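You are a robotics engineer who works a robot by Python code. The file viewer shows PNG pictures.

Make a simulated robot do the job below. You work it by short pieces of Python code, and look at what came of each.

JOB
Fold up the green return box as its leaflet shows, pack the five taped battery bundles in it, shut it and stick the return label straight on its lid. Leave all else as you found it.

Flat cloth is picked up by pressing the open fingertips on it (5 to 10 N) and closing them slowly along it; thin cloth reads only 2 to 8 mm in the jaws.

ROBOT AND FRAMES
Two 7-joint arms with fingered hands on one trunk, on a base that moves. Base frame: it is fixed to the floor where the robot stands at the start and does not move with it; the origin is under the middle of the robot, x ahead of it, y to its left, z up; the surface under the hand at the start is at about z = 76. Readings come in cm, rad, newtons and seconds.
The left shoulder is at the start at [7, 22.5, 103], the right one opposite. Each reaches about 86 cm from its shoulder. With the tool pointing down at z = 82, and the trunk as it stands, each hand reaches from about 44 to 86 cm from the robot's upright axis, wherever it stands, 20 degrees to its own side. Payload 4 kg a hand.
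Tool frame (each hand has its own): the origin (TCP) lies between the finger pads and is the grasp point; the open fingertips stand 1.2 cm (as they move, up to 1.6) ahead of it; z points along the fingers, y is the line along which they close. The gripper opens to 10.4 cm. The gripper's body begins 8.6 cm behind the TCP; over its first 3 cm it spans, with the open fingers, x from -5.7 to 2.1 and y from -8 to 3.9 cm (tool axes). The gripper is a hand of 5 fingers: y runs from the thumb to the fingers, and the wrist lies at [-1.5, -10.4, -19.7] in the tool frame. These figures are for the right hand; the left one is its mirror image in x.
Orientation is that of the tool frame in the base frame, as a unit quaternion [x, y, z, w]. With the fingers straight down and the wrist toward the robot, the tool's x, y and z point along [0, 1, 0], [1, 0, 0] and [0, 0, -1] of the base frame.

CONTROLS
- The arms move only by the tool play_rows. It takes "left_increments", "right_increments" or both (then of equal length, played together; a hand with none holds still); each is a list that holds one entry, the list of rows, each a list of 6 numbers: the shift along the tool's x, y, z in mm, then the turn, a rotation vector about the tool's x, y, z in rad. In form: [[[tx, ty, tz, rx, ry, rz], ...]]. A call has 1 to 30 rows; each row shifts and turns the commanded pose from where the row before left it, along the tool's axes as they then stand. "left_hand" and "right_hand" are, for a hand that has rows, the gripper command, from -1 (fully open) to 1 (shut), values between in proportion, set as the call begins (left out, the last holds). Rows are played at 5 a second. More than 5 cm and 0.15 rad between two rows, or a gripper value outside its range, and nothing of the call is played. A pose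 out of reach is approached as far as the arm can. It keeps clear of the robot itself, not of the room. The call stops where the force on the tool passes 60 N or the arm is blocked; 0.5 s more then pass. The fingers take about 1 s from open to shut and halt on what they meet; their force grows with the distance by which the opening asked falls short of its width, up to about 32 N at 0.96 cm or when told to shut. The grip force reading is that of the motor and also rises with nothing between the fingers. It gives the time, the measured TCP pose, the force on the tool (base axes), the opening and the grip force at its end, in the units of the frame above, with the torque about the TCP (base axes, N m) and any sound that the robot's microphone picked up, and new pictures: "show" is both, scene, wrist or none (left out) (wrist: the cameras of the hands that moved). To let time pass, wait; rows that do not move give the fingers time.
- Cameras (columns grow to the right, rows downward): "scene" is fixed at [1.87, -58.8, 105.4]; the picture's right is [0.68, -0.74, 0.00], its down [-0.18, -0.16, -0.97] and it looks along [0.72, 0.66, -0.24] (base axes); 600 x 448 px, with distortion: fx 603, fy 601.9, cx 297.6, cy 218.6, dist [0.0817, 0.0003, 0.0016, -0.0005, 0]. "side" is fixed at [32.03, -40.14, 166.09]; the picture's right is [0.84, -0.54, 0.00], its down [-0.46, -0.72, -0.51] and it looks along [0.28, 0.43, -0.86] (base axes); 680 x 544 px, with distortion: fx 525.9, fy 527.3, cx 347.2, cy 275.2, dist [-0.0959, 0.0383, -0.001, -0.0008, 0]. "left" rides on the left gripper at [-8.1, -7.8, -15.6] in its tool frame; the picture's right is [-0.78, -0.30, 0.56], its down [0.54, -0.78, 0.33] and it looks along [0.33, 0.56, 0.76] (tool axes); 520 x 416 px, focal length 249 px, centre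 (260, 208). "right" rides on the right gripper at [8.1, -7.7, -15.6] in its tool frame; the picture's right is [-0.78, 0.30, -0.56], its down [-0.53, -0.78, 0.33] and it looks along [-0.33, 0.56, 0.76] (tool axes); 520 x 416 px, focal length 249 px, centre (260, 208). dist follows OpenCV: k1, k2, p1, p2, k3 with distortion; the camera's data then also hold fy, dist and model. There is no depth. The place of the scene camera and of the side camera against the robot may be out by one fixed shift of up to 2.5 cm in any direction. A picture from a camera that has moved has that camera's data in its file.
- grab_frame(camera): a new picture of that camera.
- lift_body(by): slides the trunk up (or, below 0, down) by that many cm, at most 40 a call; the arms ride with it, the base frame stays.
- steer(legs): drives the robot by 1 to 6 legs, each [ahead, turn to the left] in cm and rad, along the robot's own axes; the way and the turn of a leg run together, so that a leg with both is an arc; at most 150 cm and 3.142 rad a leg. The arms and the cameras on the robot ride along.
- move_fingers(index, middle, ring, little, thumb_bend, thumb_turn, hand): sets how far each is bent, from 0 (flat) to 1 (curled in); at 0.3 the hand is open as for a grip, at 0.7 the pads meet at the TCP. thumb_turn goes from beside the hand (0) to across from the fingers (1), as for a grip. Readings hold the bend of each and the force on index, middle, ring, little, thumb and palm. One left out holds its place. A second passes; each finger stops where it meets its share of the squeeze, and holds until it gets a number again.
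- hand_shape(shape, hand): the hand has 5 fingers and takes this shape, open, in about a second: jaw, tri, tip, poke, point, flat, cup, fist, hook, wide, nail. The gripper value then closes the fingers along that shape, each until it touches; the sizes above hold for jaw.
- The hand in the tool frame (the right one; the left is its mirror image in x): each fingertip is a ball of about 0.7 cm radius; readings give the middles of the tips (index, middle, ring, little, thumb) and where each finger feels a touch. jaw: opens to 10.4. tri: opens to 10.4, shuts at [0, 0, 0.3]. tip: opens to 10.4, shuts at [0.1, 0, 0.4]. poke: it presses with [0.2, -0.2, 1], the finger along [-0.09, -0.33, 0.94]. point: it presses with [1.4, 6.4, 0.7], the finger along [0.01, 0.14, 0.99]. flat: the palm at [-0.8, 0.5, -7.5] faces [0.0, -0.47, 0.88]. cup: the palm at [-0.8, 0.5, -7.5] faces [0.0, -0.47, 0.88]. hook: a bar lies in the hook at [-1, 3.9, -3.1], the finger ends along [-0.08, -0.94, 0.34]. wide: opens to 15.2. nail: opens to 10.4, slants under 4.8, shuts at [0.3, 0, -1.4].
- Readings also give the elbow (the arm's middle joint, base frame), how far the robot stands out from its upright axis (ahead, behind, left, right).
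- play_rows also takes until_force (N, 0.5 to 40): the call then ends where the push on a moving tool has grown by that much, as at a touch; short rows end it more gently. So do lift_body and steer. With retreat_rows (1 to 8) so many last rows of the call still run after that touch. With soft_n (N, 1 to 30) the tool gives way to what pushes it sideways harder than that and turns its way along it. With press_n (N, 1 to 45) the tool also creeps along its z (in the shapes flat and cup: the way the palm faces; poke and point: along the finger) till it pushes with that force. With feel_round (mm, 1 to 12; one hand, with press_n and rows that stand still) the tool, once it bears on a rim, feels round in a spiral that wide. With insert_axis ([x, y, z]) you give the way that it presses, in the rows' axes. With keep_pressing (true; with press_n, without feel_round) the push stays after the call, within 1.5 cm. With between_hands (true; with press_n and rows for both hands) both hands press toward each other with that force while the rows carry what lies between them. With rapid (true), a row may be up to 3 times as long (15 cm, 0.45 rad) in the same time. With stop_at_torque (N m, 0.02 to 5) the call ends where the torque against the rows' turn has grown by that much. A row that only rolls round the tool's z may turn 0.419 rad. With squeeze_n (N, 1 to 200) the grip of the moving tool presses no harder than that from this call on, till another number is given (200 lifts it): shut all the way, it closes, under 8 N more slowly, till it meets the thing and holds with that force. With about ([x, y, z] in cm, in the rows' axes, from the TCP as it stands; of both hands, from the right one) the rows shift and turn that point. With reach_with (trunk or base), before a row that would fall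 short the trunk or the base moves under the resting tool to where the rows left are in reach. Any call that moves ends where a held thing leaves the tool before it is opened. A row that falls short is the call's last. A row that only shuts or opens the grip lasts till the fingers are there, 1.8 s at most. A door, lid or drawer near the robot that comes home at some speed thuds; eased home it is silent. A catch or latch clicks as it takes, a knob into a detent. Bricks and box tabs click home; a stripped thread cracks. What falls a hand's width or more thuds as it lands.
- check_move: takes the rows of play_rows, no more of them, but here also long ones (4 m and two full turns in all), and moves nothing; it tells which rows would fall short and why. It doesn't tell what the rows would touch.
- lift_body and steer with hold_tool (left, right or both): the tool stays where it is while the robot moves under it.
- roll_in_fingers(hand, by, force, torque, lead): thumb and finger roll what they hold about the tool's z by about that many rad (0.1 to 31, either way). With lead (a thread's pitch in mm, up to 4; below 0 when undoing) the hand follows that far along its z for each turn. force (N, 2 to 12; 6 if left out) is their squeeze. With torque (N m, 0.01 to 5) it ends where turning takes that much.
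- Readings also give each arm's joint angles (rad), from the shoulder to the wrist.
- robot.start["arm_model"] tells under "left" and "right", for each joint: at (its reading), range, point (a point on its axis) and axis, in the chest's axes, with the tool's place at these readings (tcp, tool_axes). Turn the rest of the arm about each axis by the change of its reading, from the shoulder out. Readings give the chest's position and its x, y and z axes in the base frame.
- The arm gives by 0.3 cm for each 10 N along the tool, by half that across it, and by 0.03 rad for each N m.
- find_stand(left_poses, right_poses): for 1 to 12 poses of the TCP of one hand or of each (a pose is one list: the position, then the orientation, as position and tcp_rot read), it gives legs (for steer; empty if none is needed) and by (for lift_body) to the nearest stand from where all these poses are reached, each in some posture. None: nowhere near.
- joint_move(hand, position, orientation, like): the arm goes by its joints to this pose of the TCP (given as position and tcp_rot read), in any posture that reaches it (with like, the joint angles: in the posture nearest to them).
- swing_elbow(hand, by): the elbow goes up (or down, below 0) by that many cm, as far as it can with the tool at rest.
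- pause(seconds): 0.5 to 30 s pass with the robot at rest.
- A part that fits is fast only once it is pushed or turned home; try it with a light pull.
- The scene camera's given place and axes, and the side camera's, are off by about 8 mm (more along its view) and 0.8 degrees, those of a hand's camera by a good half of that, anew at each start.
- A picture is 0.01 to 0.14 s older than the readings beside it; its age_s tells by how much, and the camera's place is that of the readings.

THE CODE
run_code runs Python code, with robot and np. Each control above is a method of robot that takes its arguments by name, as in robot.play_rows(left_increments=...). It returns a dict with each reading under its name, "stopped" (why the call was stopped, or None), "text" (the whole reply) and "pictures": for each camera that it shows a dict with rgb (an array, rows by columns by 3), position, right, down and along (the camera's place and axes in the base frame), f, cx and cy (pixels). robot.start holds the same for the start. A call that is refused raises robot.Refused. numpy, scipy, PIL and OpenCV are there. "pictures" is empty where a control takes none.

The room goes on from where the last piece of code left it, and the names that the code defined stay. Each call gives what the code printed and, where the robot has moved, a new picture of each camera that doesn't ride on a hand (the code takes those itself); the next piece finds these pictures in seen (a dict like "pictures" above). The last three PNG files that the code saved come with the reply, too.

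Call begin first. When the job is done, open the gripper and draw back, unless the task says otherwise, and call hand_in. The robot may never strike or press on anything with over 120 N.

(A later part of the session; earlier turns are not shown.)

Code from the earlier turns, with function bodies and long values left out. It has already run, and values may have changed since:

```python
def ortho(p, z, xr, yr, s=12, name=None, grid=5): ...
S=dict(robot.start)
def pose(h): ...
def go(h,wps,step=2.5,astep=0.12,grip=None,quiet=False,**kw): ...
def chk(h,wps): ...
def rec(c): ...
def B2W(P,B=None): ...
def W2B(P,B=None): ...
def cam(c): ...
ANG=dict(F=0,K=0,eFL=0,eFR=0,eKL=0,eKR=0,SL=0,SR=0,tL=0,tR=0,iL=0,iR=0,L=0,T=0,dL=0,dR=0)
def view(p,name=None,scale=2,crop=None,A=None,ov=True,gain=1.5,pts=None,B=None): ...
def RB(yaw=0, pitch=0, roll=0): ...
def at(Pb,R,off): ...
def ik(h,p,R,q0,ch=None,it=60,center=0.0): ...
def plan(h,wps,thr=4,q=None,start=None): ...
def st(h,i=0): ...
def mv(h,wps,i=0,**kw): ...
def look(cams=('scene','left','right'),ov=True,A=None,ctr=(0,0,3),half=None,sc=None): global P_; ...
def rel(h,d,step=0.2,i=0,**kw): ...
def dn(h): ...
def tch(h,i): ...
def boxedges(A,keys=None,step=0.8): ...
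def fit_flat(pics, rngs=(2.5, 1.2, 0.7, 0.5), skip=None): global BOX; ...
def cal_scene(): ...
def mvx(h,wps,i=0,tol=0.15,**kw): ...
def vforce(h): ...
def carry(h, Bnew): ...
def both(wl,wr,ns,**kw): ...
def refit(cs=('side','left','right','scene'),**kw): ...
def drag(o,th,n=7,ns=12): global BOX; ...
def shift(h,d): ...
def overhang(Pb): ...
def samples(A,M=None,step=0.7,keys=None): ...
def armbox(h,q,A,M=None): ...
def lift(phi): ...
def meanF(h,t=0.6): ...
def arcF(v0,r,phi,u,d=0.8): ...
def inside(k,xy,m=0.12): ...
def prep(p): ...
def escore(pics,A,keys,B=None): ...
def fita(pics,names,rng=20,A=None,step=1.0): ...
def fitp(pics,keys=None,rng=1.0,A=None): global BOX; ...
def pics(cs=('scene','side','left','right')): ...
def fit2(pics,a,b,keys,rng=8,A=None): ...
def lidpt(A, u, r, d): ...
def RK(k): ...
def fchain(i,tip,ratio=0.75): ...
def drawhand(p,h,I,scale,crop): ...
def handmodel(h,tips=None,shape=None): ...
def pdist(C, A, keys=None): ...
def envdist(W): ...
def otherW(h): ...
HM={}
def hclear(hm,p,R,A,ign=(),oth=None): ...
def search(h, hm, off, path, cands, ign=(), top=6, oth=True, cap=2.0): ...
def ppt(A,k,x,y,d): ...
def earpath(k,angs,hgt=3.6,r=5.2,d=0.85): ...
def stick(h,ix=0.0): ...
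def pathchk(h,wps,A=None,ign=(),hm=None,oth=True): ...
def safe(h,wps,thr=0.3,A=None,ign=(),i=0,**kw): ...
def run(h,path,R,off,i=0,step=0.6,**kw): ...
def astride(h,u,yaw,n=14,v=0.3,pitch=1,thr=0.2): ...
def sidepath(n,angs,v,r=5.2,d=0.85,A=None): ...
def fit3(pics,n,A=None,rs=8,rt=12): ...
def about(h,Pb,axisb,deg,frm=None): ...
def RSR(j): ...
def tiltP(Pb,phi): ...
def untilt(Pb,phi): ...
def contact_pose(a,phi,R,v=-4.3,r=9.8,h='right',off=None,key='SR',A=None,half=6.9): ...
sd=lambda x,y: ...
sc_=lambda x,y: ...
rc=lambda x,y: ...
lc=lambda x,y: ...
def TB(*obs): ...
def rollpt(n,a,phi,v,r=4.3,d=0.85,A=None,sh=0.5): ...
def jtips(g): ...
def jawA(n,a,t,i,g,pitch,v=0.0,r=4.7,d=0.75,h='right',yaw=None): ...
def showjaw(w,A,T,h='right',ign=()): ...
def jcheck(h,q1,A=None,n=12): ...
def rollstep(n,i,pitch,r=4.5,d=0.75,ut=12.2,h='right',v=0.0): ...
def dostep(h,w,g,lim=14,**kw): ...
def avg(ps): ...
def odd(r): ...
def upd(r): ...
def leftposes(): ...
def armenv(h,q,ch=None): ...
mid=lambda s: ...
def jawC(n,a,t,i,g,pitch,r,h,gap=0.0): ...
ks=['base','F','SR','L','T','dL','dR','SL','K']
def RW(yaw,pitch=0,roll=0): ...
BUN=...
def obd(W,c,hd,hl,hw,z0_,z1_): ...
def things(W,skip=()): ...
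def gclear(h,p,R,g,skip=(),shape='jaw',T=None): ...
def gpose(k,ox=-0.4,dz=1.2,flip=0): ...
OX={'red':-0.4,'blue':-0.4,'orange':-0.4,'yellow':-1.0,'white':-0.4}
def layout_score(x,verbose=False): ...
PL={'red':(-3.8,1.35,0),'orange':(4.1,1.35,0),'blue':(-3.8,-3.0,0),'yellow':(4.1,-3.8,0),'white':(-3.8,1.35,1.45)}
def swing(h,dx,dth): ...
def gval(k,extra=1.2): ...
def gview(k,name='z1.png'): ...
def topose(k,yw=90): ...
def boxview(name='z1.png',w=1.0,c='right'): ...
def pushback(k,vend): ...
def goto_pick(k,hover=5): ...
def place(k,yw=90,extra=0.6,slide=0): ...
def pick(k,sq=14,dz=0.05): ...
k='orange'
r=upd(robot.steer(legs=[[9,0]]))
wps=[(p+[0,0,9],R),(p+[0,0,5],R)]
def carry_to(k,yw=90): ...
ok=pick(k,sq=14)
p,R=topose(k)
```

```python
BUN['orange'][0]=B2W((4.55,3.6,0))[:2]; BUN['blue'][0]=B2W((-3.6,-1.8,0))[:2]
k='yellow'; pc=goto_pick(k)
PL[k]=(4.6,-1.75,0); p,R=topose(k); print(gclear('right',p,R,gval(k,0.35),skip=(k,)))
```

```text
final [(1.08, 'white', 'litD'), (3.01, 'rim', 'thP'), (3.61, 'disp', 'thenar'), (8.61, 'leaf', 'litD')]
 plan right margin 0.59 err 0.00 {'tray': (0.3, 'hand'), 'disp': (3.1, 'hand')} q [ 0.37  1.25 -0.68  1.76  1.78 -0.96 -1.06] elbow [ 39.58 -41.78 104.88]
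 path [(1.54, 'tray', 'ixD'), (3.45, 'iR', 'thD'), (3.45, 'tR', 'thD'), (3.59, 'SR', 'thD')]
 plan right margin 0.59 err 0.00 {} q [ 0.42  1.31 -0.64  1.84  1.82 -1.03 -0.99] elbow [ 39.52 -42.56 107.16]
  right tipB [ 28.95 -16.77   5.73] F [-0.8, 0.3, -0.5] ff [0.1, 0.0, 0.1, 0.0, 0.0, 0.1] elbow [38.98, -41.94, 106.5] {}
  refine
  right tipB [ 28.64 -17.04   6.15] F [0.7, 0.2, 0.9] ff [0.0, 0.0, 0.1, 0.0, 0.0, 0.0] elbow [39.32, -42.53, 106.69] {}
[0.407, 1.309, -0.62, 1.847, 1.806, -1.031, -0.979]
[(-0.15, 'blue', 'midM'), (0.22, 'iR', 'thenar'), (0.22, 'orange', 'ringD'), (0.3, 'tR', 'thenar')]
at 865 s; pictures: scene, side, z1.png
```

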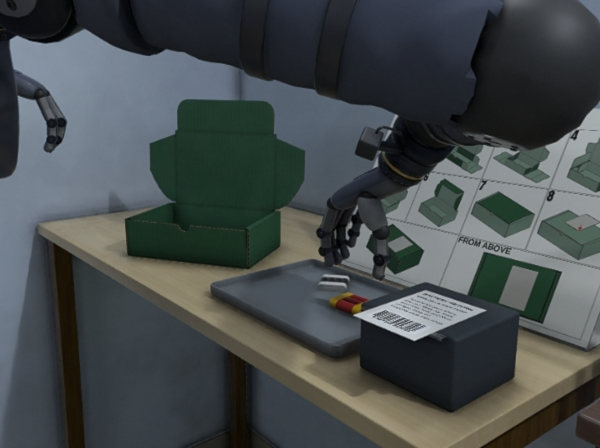

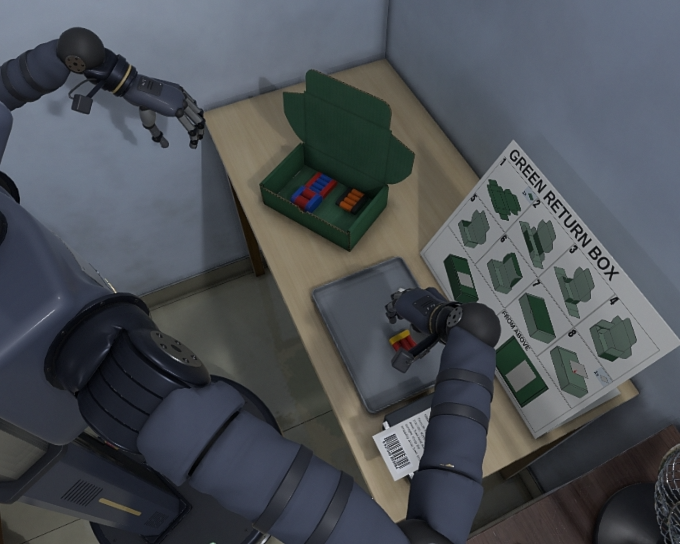

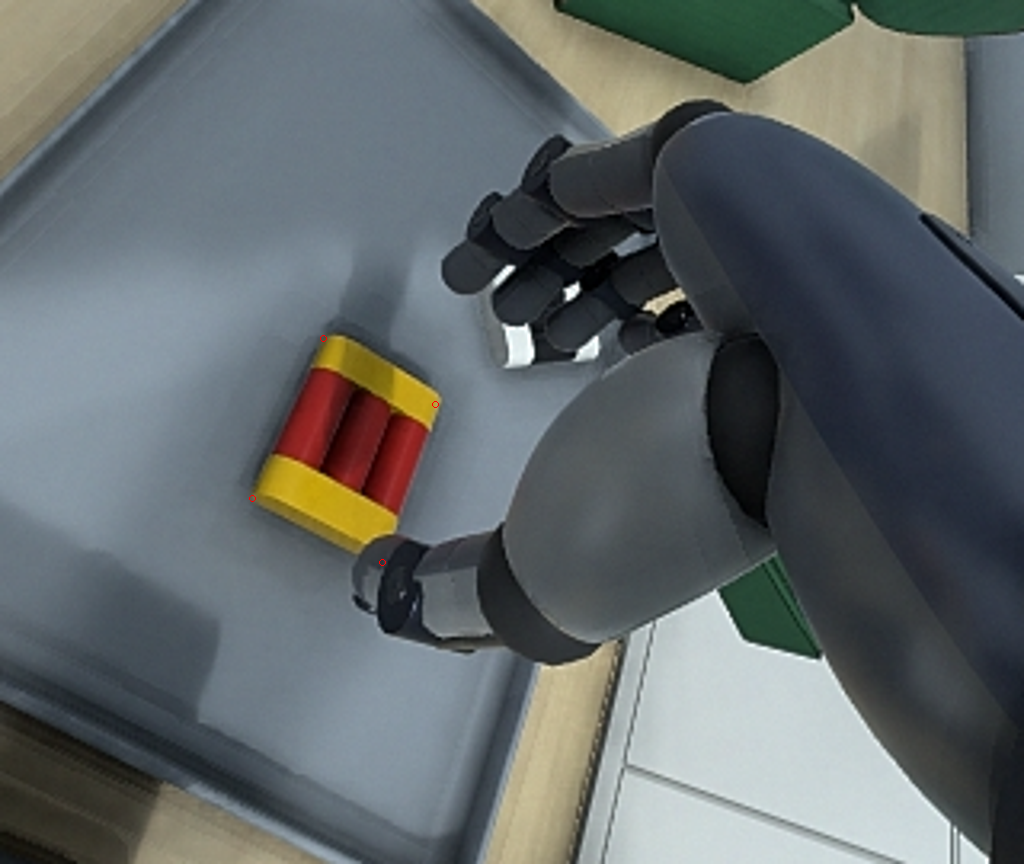

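```python
BUN[k][0]=np.array([62.9,-13.05])
ok=pick(k,sq=14); assert ok and S['right_grip_width']>4
PL[k]=(4.7,-1.85,0); carry_to(k); view(cam('right'),'z1.png',2.2,ov=True)
if S['right_grip_width']>4 and place(k,extra=0.3,slide=0.3): pc=boxview('z2.png')
```

```text
right tipB [ 28.89 -16.88   1.71] F [-0.1, 0.5, 0.8] ff [0.1, 0.0, 0.1, 0.0, 0.0, 0.1] elbow [39.68, -41.69, 105.09] {'tray': (1.0, 'hand'), 'disp': (3.7, 'hand')}
  right tipB [ 28.79 -16.82   0.8 ] F [0.3, -0.4, 0.5] ff [0.0, 0.7, 0.0, 0.0, 0.0, 0.0] elbow [40.05, -41.78, 104.76] {'tray': (0.0, 'hand'), 'disp': (3.0, 'hand')}
  touch z 77.62 planned 77.8
  right tipB [ 29.64 -17.18   0.82] F [-0.3, 0.0, 1.0] ff [9.6, 4.6, 1.2, 0.1, 13.2, 0.1] elbow [40.05, -41.78, 104.76] {'tray': (0.1, 'hand'), 'disp': (3.0, 'hand')}
  w 4.32 []
  right tipB [ 29.84 -17.16   2.33] F [-0.6, -0.2, 0.0] ff [8.0, 4.7, 1.1, 0.0, 13.0, 0.0] elbow [39.58, -42.07, 105.36] {'tray': (1.4, 'hand'), 'disp': (3.9, 'hand')}
  w 4.31
  final [(-0.11, 'blue', 'midM'), (0.07, 'iR', 'thenar'), (0.15, 'tR', 'thenar'), (0.27, 'orange', 'ringD')]
  right tipB [ 29.57 -15.94   6.51] F [-0.6, -0.1, -0.3] ff [7.9, 5.0, 1.2, 0.1, 13.3, 0.1] elbow [40.38, -41.67, 106.13] {}
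 path [(2.3, 'iR', 'thD'), (2.3, 'tR', 'thD'), (2.5, 'tray', 'midD'), (2.92, 'SR', 'thD')]
 plan right margin 0.57 err 0.00 {} q [ 1.05  0.33 -0.95  1.2   1.5  -1.4  -1.02] elbow [ 54.17 -14.4  100.06]
  right tipB [ 1.99 -0.82  8.03] F [-0.4, 0.3, -0.2] ff [7.9, 4.9, 1.1, 0.0, 13.2, 0.0] elbow [53.96, -14.45, 100.36] {}
  refine
  right tipB [ 1.71 -1.12  7.89] F [-0.8, -0.9, 0.3] ff [7.9, 4.9, 1.1, 0.0, 13.2, 0.1] elbow [54.15, -14.21, 100.22] {}
  w 4.29 [1.044, 0.332, -0.946, 1.199, 1.492, -1.405, -1.028]
  right tipB [ 1.58 -1.05  1.42] F [0.4, 0.2, 0.2] ff [8.0, 4.9, 1.9, 0.1, 13.2, 0.0] elbow [52.67, -13.39, 98.06] {}
  right tipB [ 1.8  -0.97  0.65] F [0.6, 0.0, 0.2] ff [8.3, 4.9, 2.3, 0.0, 13.1, 0.1] elbow [52.82, -13.35, 97.55] {}
  z -0.15000000000000568 True
  right tipB [ 1.86 -0.56  0.84] F [-1.4, 0.7, 0.0] ff [8.4, 4.6, 1.7, 0.0, 12.6, 0.1] elbow [52.64, -12.99, 97.91] {}
  right tipB [ 1.43 -0.63  0.81] F [-0.1, -0.3, -0.3] ff [0.0, 0.1, 0.1, 0.0, 0.0, 0.1] elbow [52.64, -12.99, 97.91] {}
  w 5.27 []
  right tipB [ 1.35 -0.77  3.86] F [0.0, -0.2, 0.2] ff [0.0, 0.1, 0.1, 0.1, 0.0, 0.0] elbow [52.93, -13.75, 98.8] {}
  right tipB [ 1.35 -0.51 10.05] F [0.5, -0.9, -0.1] ff [0.0, 0.0, 0.0, 0.0, 0.0, 0.0] elbow [54.46, -13.37, 100.97] {}
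at 889 s; pictures: scene, side, z1.png, z2.png
```

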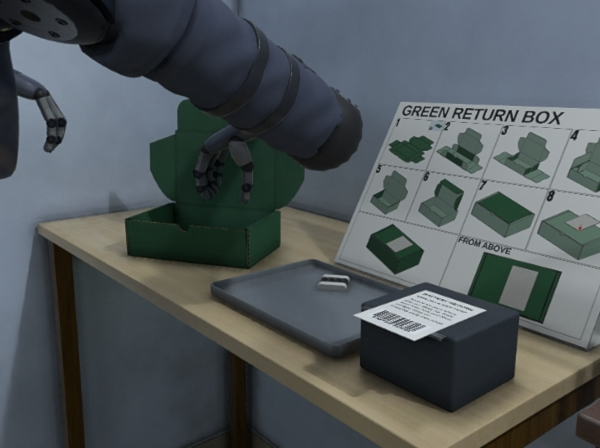

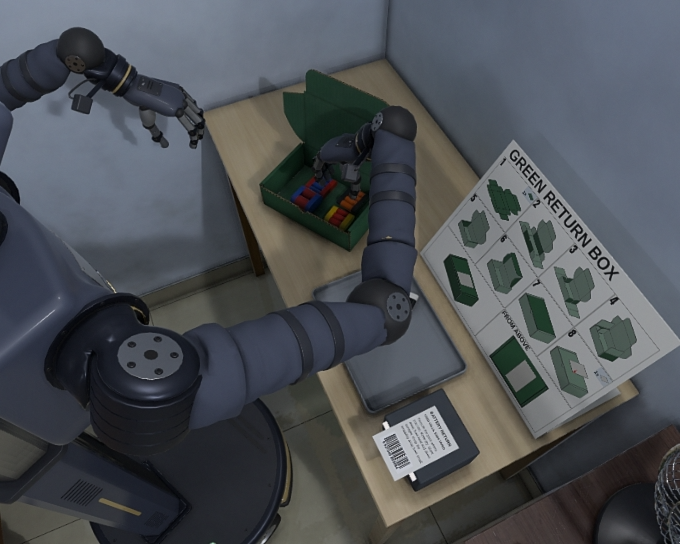

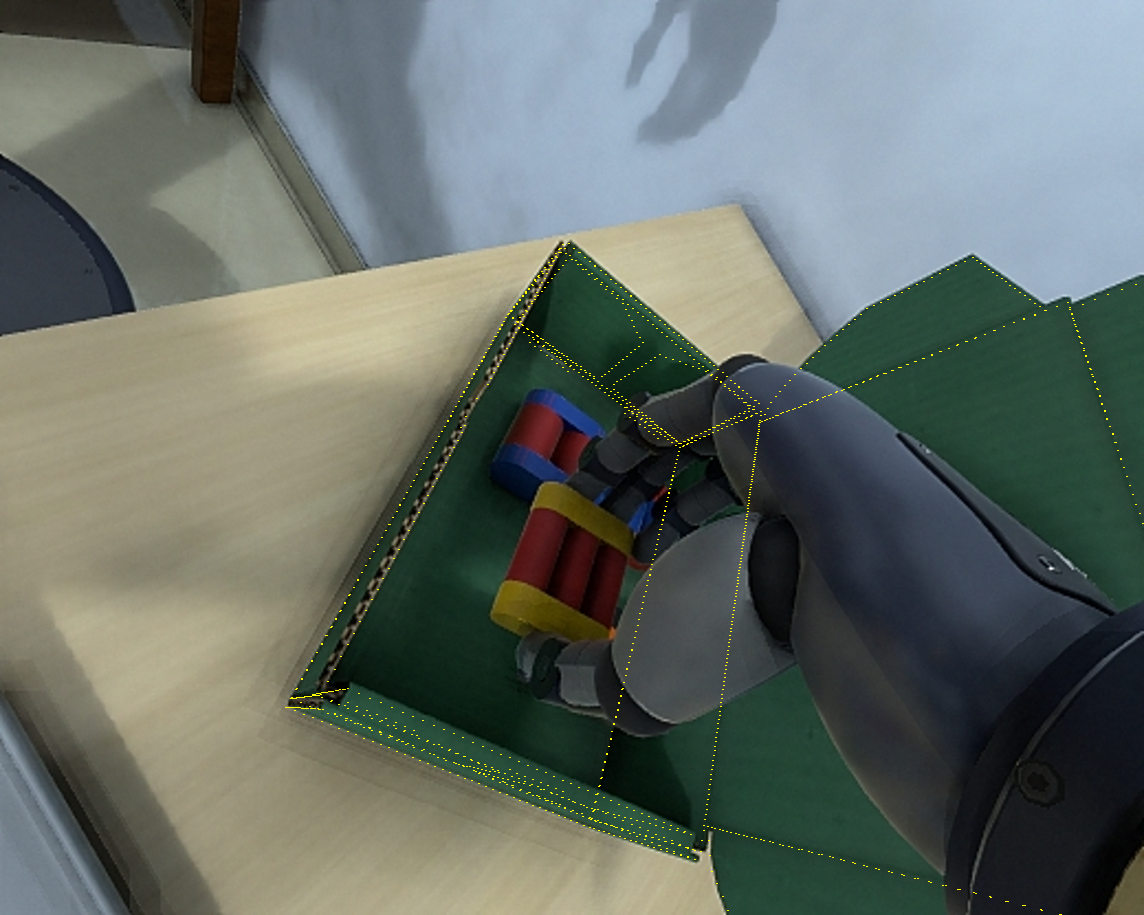

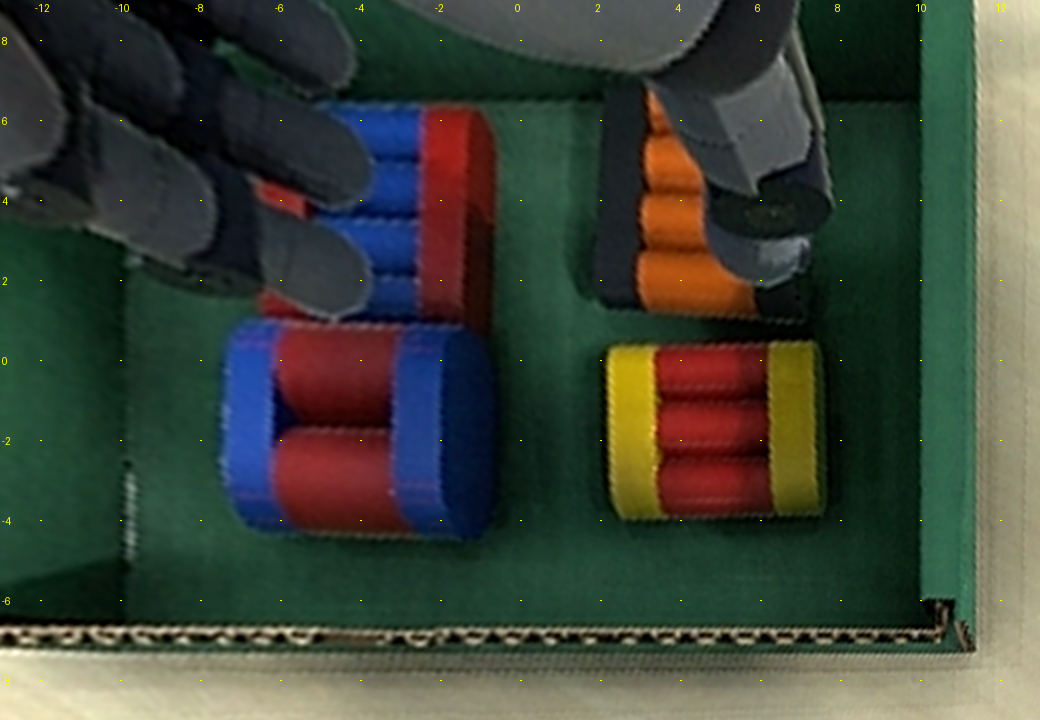

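```python
BUN['yellow'][0]=B2W((4.9,-1.75,0))[:2]; BUN['orange'][0]=B2W((4.55,3.9,0))[:2]
k='white'; pc=goto_pick(k)
```

```text
final [(0.53, 'rim', 'thD'), (5.74, 'leaf', 'thD'), (8.87, 'disp', 'cam'), (9.67, 'SR', 'ringP')]
 plan right margin 0.32 err 0.00 {'tray': (0.3, 'hand')} q [ 0.76  0.8  -0.78  1.33  1.66 -1.52 -1.51] elbow [ 48.3  -30.3   98.61]
 path [(1.5, 'tray', 'midD'), (3.31, 'iR', 'thD'), (3.31, 'tR', 'thD'), (3.45, 'SR', 'thD')]
 plan right margin 0.32 err 0.00 {} q [ 0.81  0.83 -0.75  1.41  1.7  -1.59 -1.42] elbow [ 48.87 -31.05 100.26]
  right tipB [ 23.49 -11.05   5.94] F [0.3, -0.1, 0.3] ff [0.0, 0.0, 0.0, 0.1, 0.1, 0.1] elbow [48.53, -31.24, 100.59] {}
[0.812, 0.834, -0.756, 1.405, 1.709, -1.58, -1.426]
at 893 s; pictures: scene, side, z1.png
```

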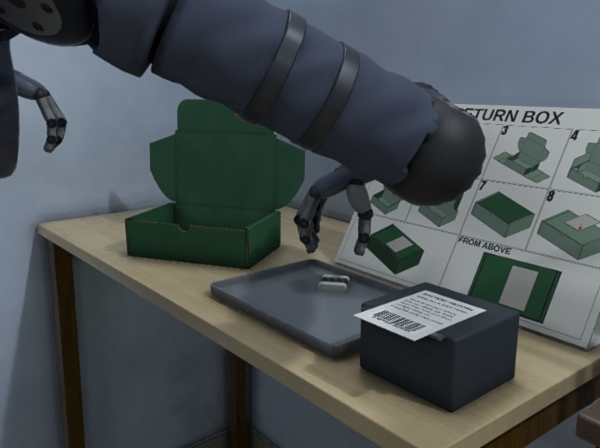

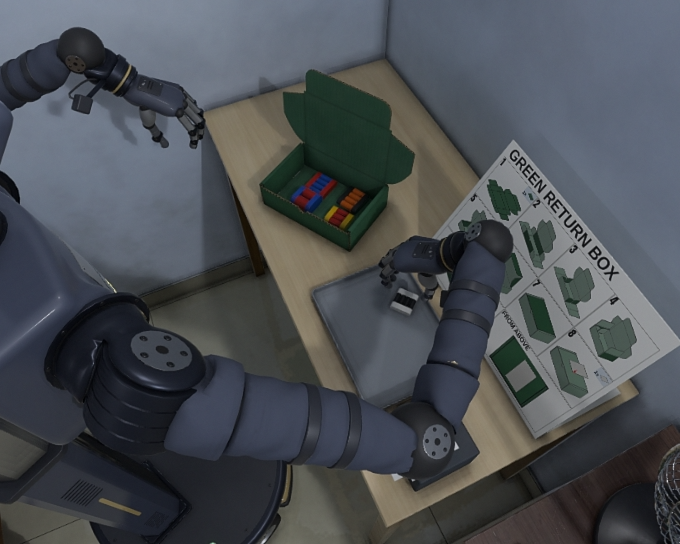

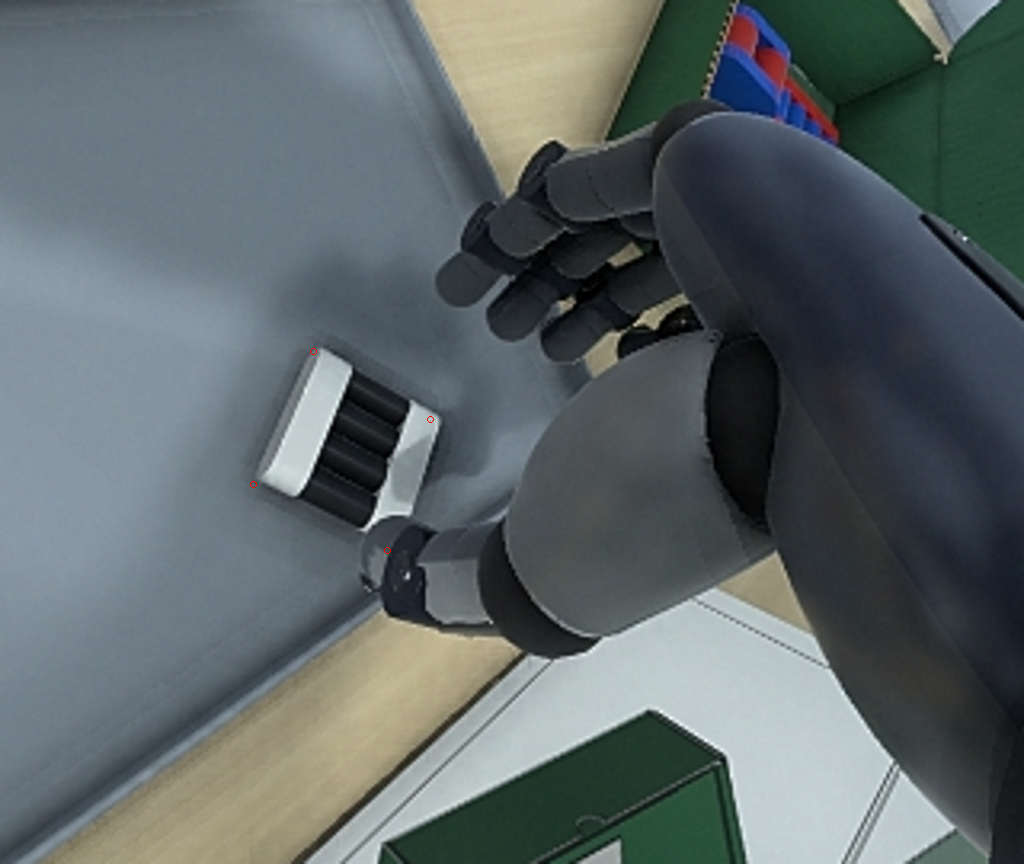

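```python
BUN[k][0]=np.array([68.25,-5.1]); p,R=gpose(k,OX[k])
r=mv('right',[(p+[0,0,0.8],R)],i=1,step=0.6,until_force=3); assert not r['stopped']
r=go('right',[(p+[0,0,-0.7],R)],step=0.15,until_force=2.0,quiet=True); st('right',1); print(pose('right')[0])
upd(robot.play_rows(right_increments=[[[0]*6]*6],right_hand=1.0,squeeze_n=7)); st('right',1); print(S['right_grip_width'])
p1=pose('right')[0]; R2=RW(128)
mv('right',[(p1+[-1,0,0.25],R),(p1+[-4.5,-1,0.25],R2),(p1+[-4.5,-1,0.05],R2)],i=1,step=0.4); print(S['right_grip_width'])
upd(robot.play_rows(right_increments=[[[0]*6]*3],right_hand=-0.1)); HM['right']=handmodel('right')
mv('right',[(p1+[-4.5,-1,5.5],R2)],i=1,step=0.8)
BUN[k]=[np.array([63.75,-6.1]),38,4.45,4.2,1.05]; OX[k]=-0.3; p,R=gpose(k,OX[k])
safe('right',[(p+[0,0,7],RW(80)),(p+[0,0,6],R)],i=1,thr=0.5); print(S['right_joint angles'])
pc=gview(k); ortho(pc,77.2,(56,72),(-14,2),s=50,name='z2.png',grid=2)
```

```text
right tipB [ 23.5  -10.87   1.58] F [0.0, -0.8, 0.4] ff [0.0, 0.1, 0.1, 0.0, 0.1, 0.0] elbow [48.34, -30.25, 98.79] {'tray': (0.9, 'hand')}
  right tipB [ 23.43 -10.79   0.77] F [-0.1, 0.5, 0.3] ff [0.0, 0.6, 0.1, 0.0, 0.1, 0.0] elbow [48.25, -29.98, 98.56] {'tray': (0.0, 'hand')}
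[67.98 -5.25 77.64]
  right tipB [ 24.42 -10.55   0.74] F [-0.2, -0.6, 0.7] ff [2.7, 1.7, 1.2, 0.0, 5.5, 0.0] elbow [48.36, -29.81, 98.72] {'tray': (0.0, 'hand')}
3.54
  right tipB [ 23.83 -15.24   1.33] F [1.9, -0.5, 8.9] ff [2.1, 2.3, 0.1, 0.1, 6.7, 0.0] elbow [46.95, -32.58, 98.61] {'tray': (0.6, 'hand')}
2.98
  right tipB [ 22.28 -15.72   5.6 ] F [-0.2, 0.0, 0.5] ff [0.0, 0.0, 0.0, 0.0, 0.0, 0.0] elbow [46.81, -32.97, 100.02] {}
 path [(1.34, 'tray', 'midD'), (5.24, 'table', 'midD'), (9.58, 'leaf', 'litD'), (10.1, 'SR', 'litM')]
 plan right margin 0.35 err 0.00 {} q [ 0.4   1.15 -0.62  2.16  0.85 -1.06  0.5 ] elbow [ 40.52 -40.24 102.28]
  right tipB [ 25.96 -12.08   7.04] F [0.4, 1.3, 0.5] ff [0.0, 0.1, 0.0, 0.1, 0.1, 0.1] elbow [40.39, -40.24, 102.42] {}
[0.374, 1.15, -0.599, 2.164, 0.852, -1.049, 0.494]
at 910 s; pictures: scene, side, z1.png, z2.png
```

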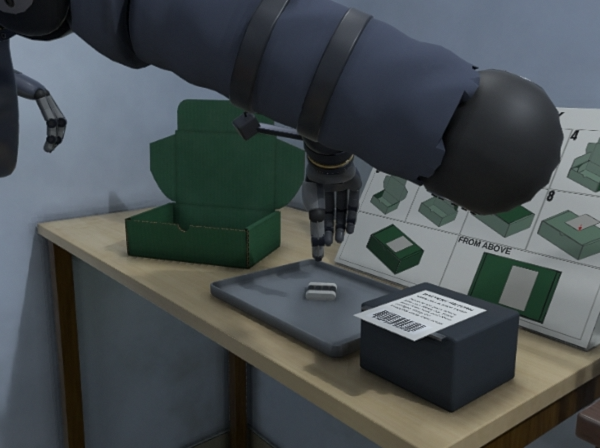

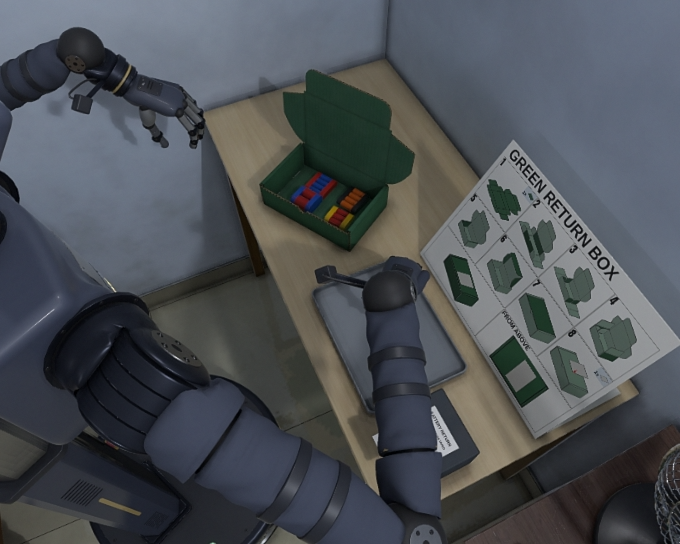

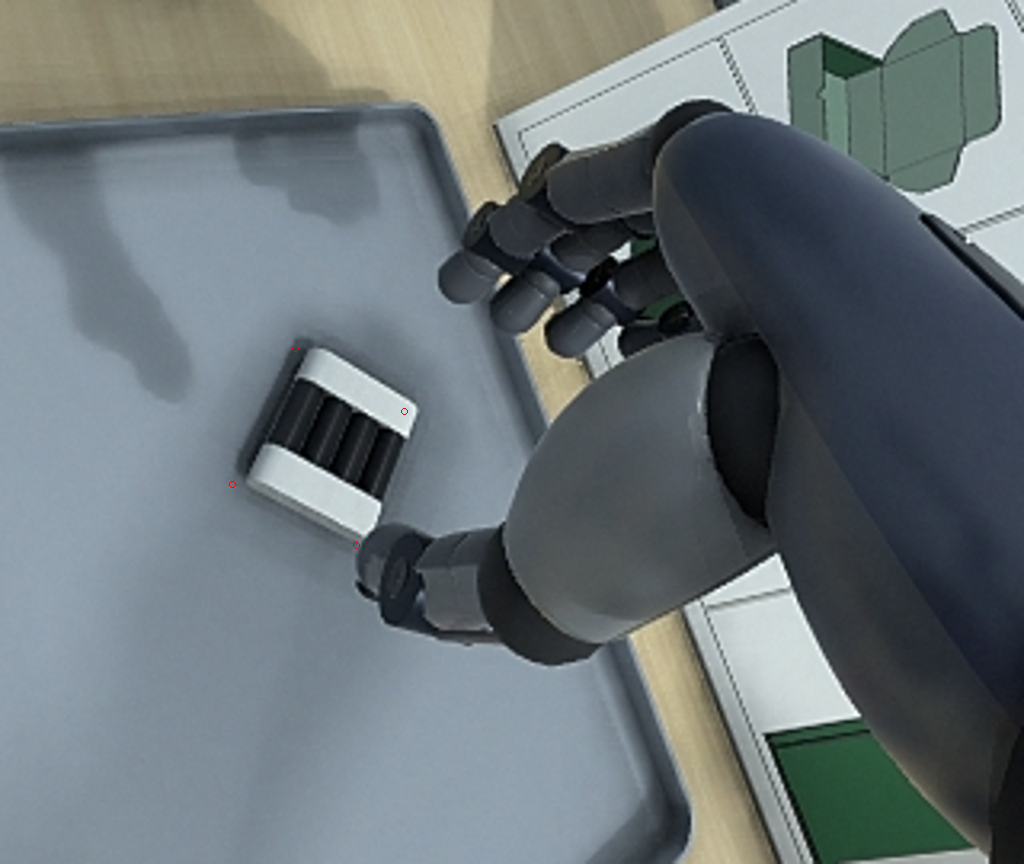

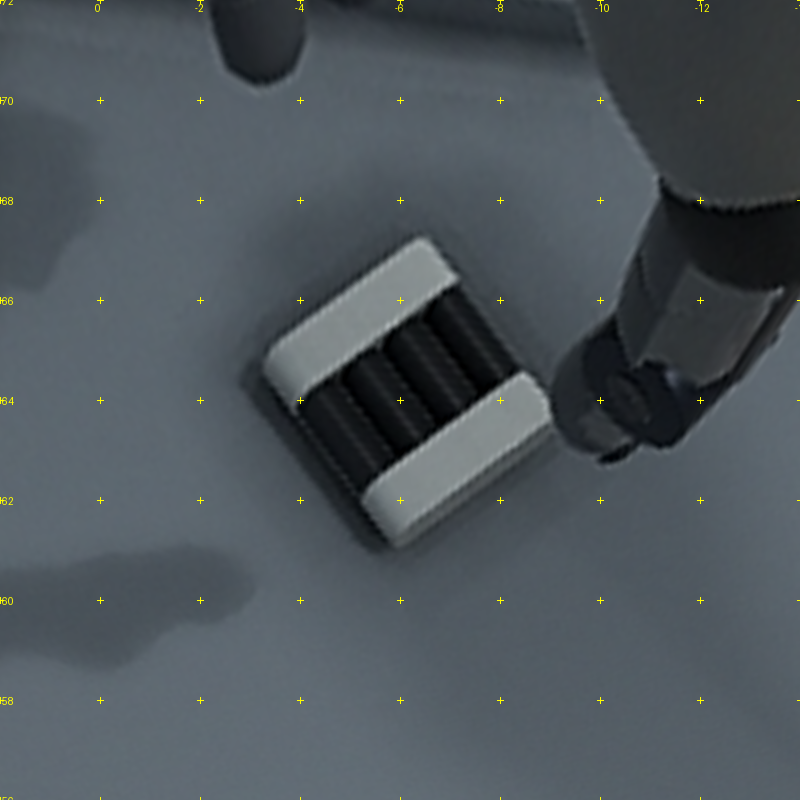

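```python
BUN[k][0]=np.array([64.05,-6.1]); BUN[k][1]=37
ok=pick(k,sq=10); print(S['right_touch']); view(cam('right'),'z1.png',3.2,(120,130,440,400),ov=False); view(cam('scene'),'z2.png',9,(270,240,390,330),ov=False,gain=1.8)
```

```text
right tipB [ 26.01 -11.68   1.8 ] F [-0.3, 0.8, 0.4] ff [0.0, 0.0, 0.0, 0.0, 0.0, 0.1] elbow [39.5, -39.24, 99.75] {'tray': (1.4, 'hand')}
  right tipB [ 25.99 -11.74   0.69] F [0.0, -0.4, 0.7] ff [0.1, 0.7, 0.1, 0.1, 0.1, 0.0] elbow [39.22, -39.12, 99.39] {'tray': (0.2, 'hand')}
  touch z 77.64 planned 77.8
  right tipB [ 26.32 -12.72   0.86] F [0.3, 0.7, 1.8] ff [6.0, 2.9, 2.2, 0.0, 10.1, 0.0] elbow [39.22, -39.12, 99.39] {'tray': (0.3, 'hand')}
  w 3.74 []
  right tipB [ 26.15 -12.77   2.32] F [0.4, -0.1, 0.0] ff [5.8, 2.9, 2.2, 0.1, 10.2, 0.1] elbow [39.56, -39.43, 100.07] {'tray': (1.7, 'hand')}
  w 3.74
[[0.58, 2.16, 0.45], [-1.11, 2.1, 0.39], [-2.3, 2.13, 0.57], None, [0.05, -2.33, 0.27]]
at 918 s; pictures: scene, side, z1.png, z2.png
```

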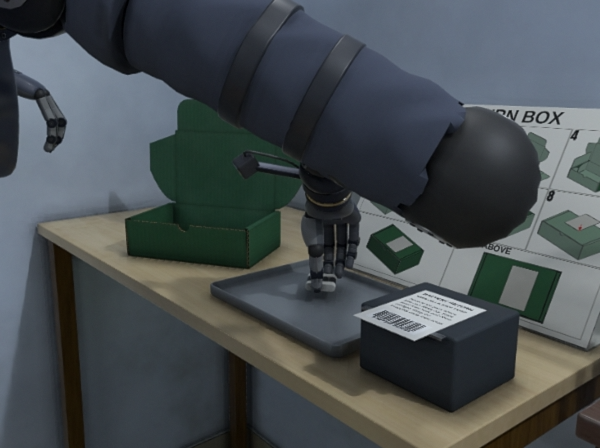

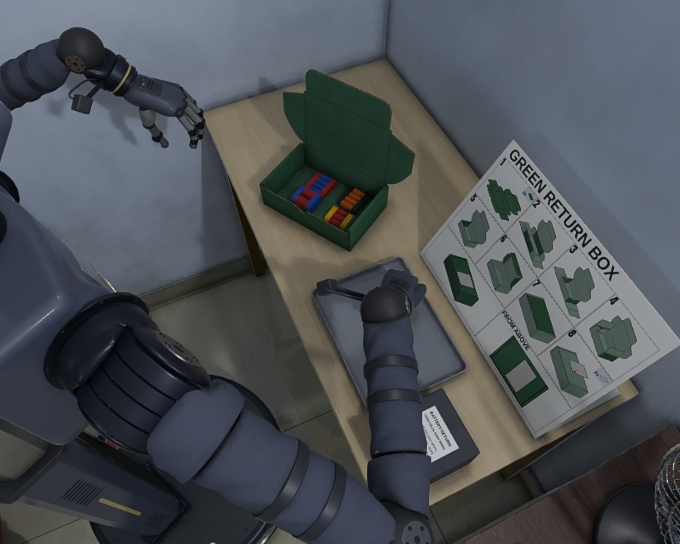

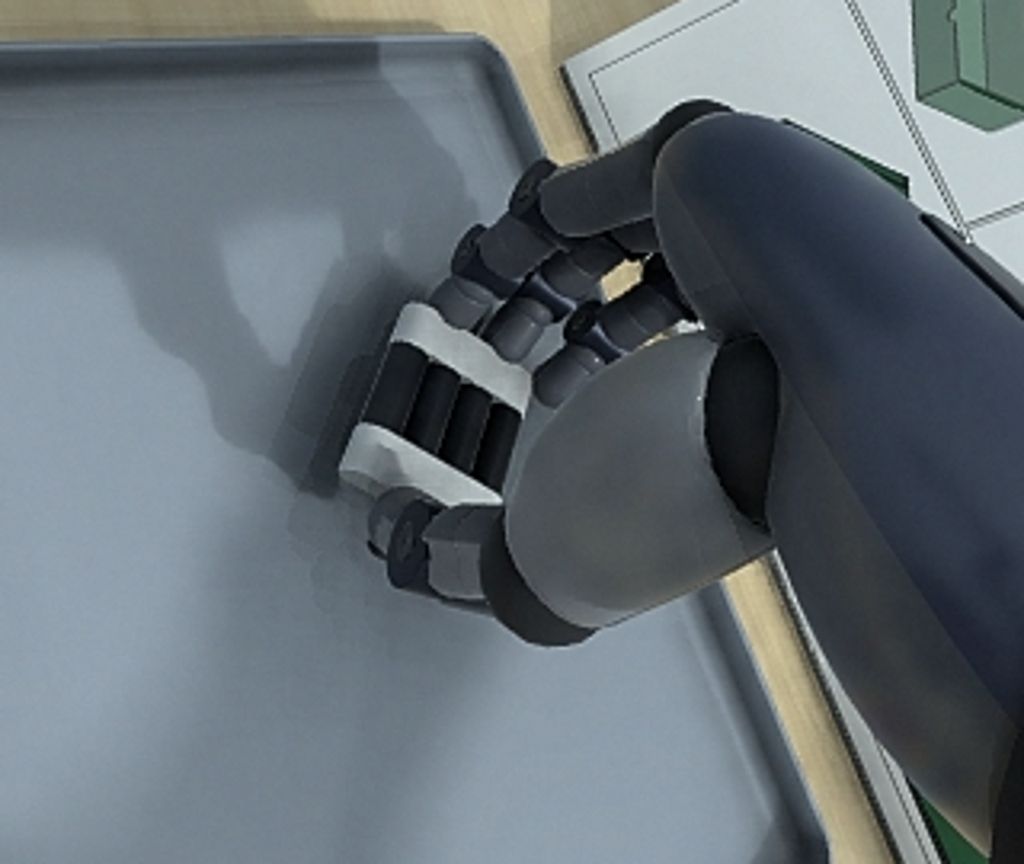

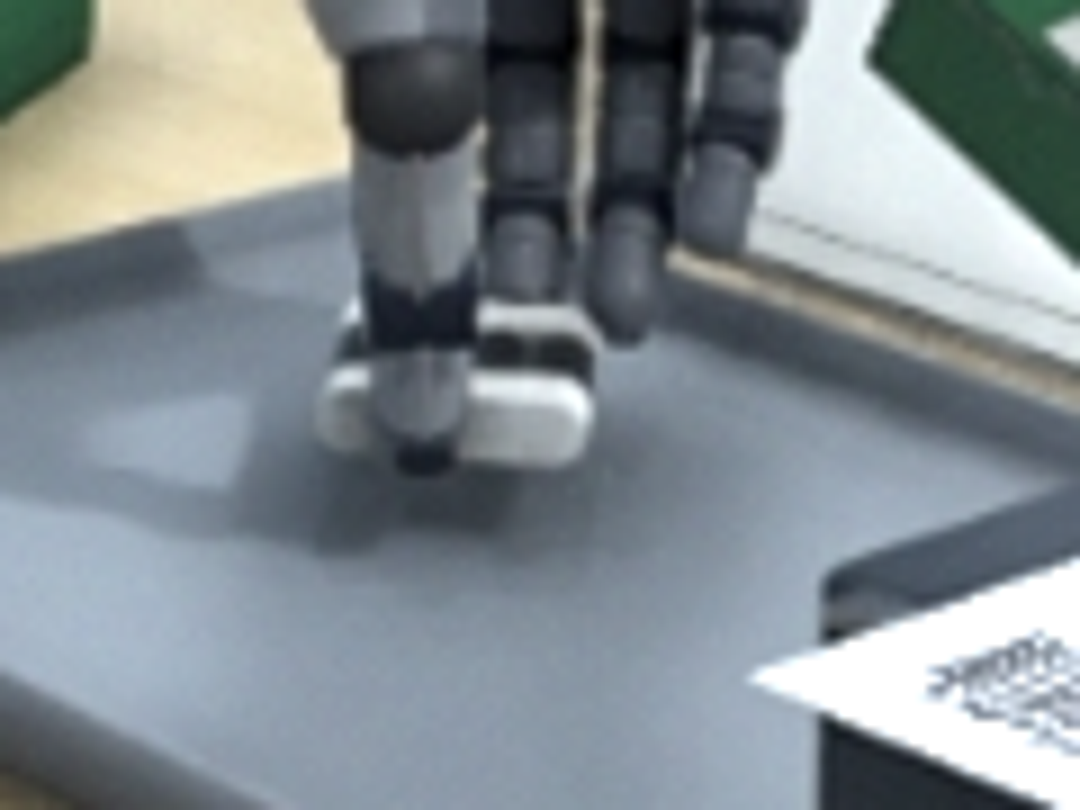

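```python
PL[k]=(4.65,0.9,1.45); carry_to(k); assert S['right_grip_width']>3.3
if place(k,extra=0.6):
    mv('right',[(B2W((-2,-4,13)),RB(85))],i=1,step=1.5); pc=boxview('z1.png',w=1.5); view(cam('side'),'z2.png',6,(240,110,420,260))
```

```text
final [(0.22, 'yellow', 'thD'), (0.28, 'orange', 'midD'), (0.53, 'iR', 'thenar'), (0.53, 'tR', 'thenar')]
  right tipB [ 26.19 -11.61   6.71] F [-0.5, 0.1, -1.3] ff [5.7, 2.7, 2.9, 0.0, 10.1, 0.0] elbow [41.03, -39.34, 101.22] {}
 path [(1.56, 'L', 'palm'), (2.49, 'iR', 'thD'), (2.49, 'tR', 'thD'), (2.49, 'tray', 'thD')]
 plan right margin 0.42 err 0.00 {} q [ 1.09  0.26 -0.93  1.02  1.49 -1.41 -1.12] elbow [ 54.52 -11.63 101.46]
  right tipB [2.03 1.43 7.76] F [-0.7, 0.4, -0.9] ff [5.3, 2.6, 2.1, 0.1, 9.4, 0.0] elbow [54.6, -11.57, 101.24] {}
  w 3.7 [1.079, 0.248, -0.904, 1.023, 1.463, -1.428, -1.119]
  right tipB [1.98 1.58 2.91] F [0.1, -0.5, -0.7] ff [5.8, 2.6, 2.4, 0.0, 10.1, 0.1] elbow [53.39, -10.97, 99.9] {}
  right tipB [2.   1.85 2.15] F [0.5, -0.2, 1.4] ff [5.1, 3.2, 3.3, 0.0, 9.6, 0.0] elbow [53.27, -10.88, 99.36] {}
  z -0.029999999999986926 True
  right tipB [1.35 1.75 2.18] F [-1.2, 0.9, 0.3] ff [0.1, 0.0, 0.0, 0.1, 0.0, 0.0] elbow [53.59, -11.04, 99.3] {}
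  w 5.06 []
  right tipB [1.39 1.8  5.39] F [-0.3, -0.3, 0.3] ff [0.0, 0.2, 0.0, 0.0, 0.1, 0.0] elbow [54.12, -11.16, 100.28] {}
  right tipB [ 1.26  0.65 10.  ] F [-0.7, -0.5, 0.2] ff [0.0, 0.0, 0.1, 0.1, 0.0, 0.1] elbow [54.52, -13.17, 101.09] {}
  right tipB [-5.2  -2.65 12.78] F [0.3, -0.2, -0.2] ff [0.0, 0.0, 0.0, 0.0, 0.0, 0.1] elbow [54.07, -11.92, 100.86] {}
at 935 s; pictures: scene, side, z1.png, z2.png
```

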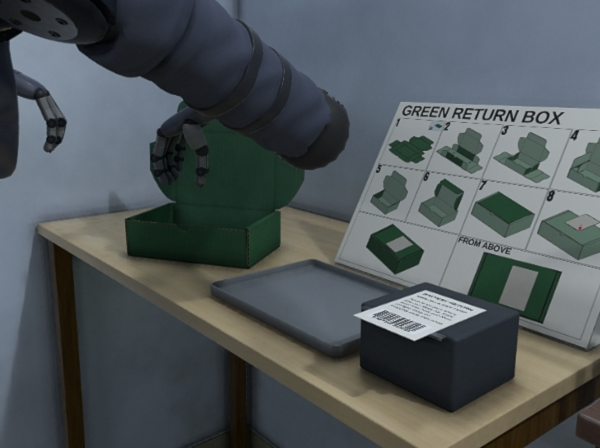

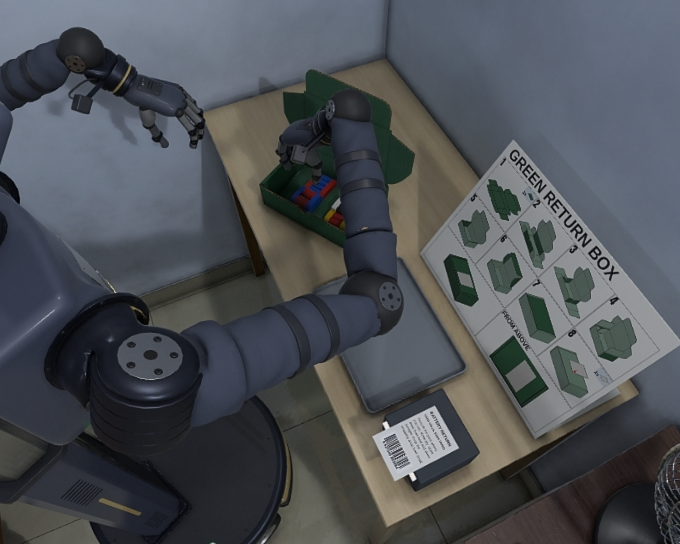

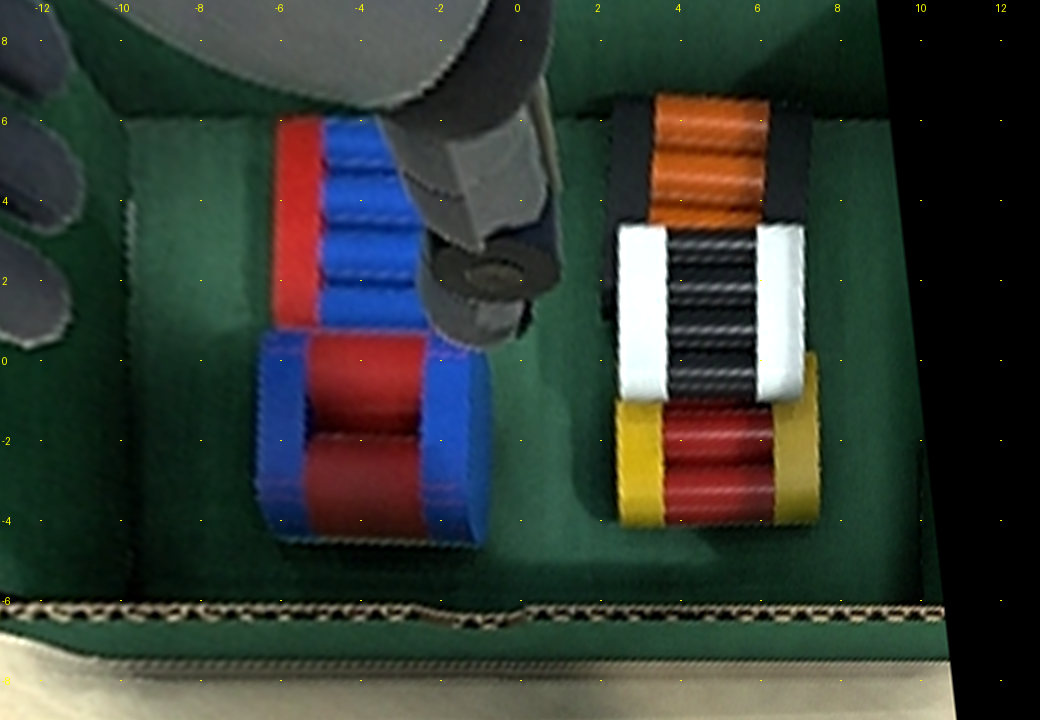

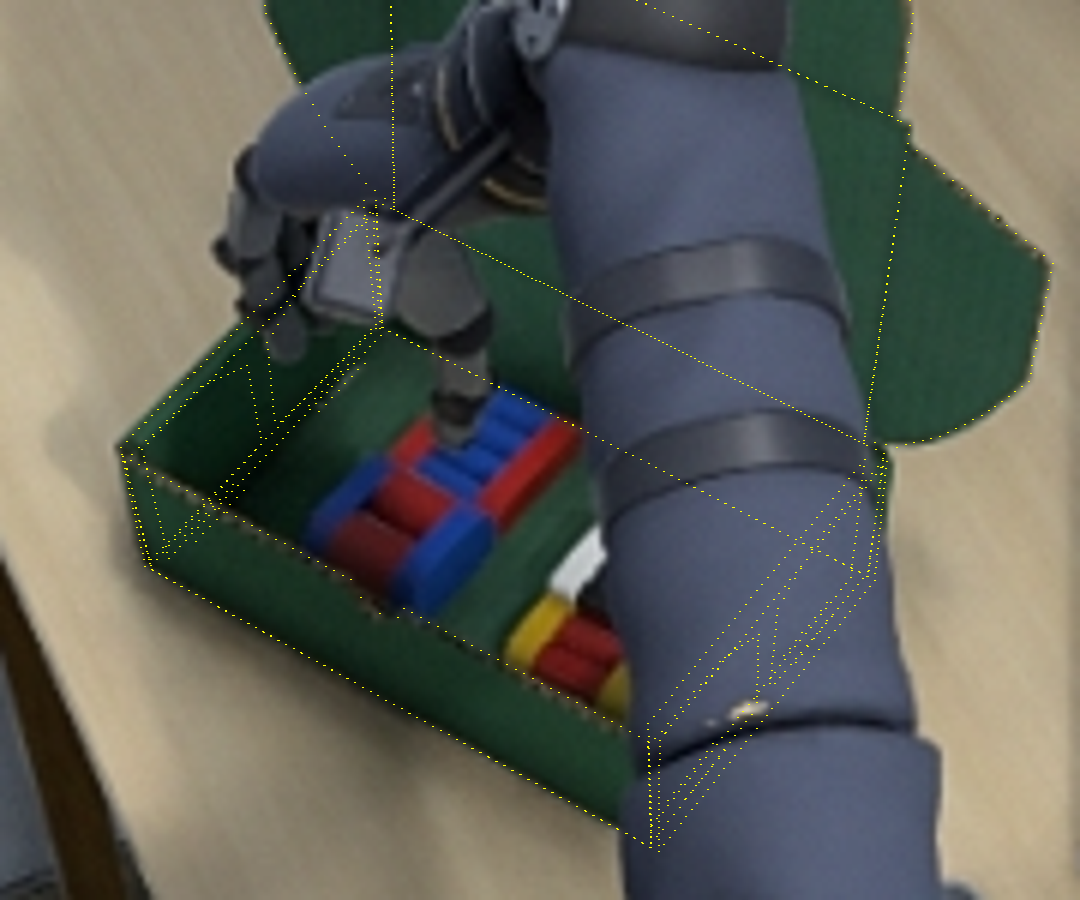

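```python
pics_=[cam('scene'),cam('side'),cam('right')]
fitp(pics_,keys=ks,rng=0.3); fit2(pics_,'K','L',['K','L','T','dL','dR'],3); print(ANG)
ANG.update(K=87,L=ANG['K']+ANG['L']-87)
def tuckpinch(h,u,r,pitch=3,A=None):
    A=A or ANG; R=RB(6 if h=='right' else -6,pitch); return at(ppt(A,'T',u,r,0.0),R,np.array([0,0,0.3]))
print(W2B(tuckpinch('left',3.5,1.8)[0]))
for pt in (0,10,20):
    w=tuckpinch('left',3.5,1.8,pt); q,e,m,pts=ik('left',*w,S['left_joint angles'],center=0.3); print(pt,np.round(q,2),'e%.1f m%.2f'%(e,m),np.round(pts[3]),hclear(handmodel('left',jtips(0.9)*[-1,1,1],'jaw'),*w,ANG)[:3])
def flappt(n,ang,x=8.3,r=4.3,d=0.8,A=None):
    A=dict(A or ANG); A['d'+n]=ang; return ppt(A,'d'+n,(-x if n=='R' else x),r,d),A
g1=-0.3; T=jtips(g1); hm=handmodel('right',T,'jaw')
path=[flappt('R',a) for a in (0,20,40,60,80,100,115)]; print([np.round(P,1).tolist() for P,_ in path])
out=search('right',hm,T[0],path,[(y,p,r) for y in (-15,0,15,30) for p in (0,15,30) for r in (-35,-25,-15,15,25,35)],ign=[('dR','ixD')],oth=False,top=8)
```

```text
pose [67.48 24.04] 0.4185 moved [-0.05  0.05  0.02] score 661
  K 88.0 L -2.0 score 219
{'F': 88.0, 'K': np.float64(88.0), 'eFL': 90, 'eFR': 90, 'eKL': 90, 'eKR': 90, 'SL': 90, 'SR': 90, 'tL': 90, 'tR': 90, 'iL': 90, 'iR': 90, 'L': np.float64(-2.0), 'T': 0, 'dL': 0, 'dR': 0}
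[ 3.5   8.56 22.39]
0 [ 1.47  0.11 -1.28  1.15  0.82 -1.42  0.98] e0.0 m0.51 [ 42.  40. 112.] [(0.17, 'T', 'ixD'), (1.22, 'L', 'thD'), (5.71, 'dR', 'ixD')]
10 [ 1.36  0.15 -1.21  1.33  0.56 -1.43  1.06] e0.0 m0.55 [ 41.  42. 109.] [(0.16, 'T', 'ixD'), (1.04, 'L', 'thD'), (5.78, 'dR', 'ixD')]
20 [ 1.22  0.16 -1.12  1.47  0.27 -1.43  1.07] e0.0 m0.56 [ 39.  42. 105.] [(0.11, 'T', 'ixD'), (0.86, 'L', 'thD'), (5.85, 'dR', 'ixD')]
[[14.4, 8.9, 14.6], [14.5, 7.3, 14.7], [13.9, 5.9, 14.8], [13.0, 4.7, 14.9], [11.7, 4.0, 14.9], [10.2, 3.7, 15.0], [9.0, 3.8, 14.9]]
   ((30, 15, 35), (0.19, 'dR', 'ixM'), 0.93, 0.0, 3.4)
   ((0, 0, 35), (0.09, 'dR', 'midD'), 0.81, 0.0, 5.5)
   ((15, 0, 35), (0.09, 'dR', 'ixM'), 0.86, 0.0, 6.7)
   ((0, 0, 25), (0.09, 'dR', 'midD'), 0.78, 0.0, 7.2)
   ((15, 15, 25), (0.07, 'dR', 'ixM'), 0.75, 0.0, 3.2)
   ((30, 15, 25), (0.05, 'dR', 'ixM'), 0.94, 0.0, 4.5)
   ((15, 15, 35), (0.22, 'dR', 'ixM'), 0.8, 0.0, 2.4)
   ((0, 0, 15), (-0.05, 'dR', 'ixM'), 0.75, 0.0, 8.4)
at 935 s; pictures: none, as the robot has not moved
```

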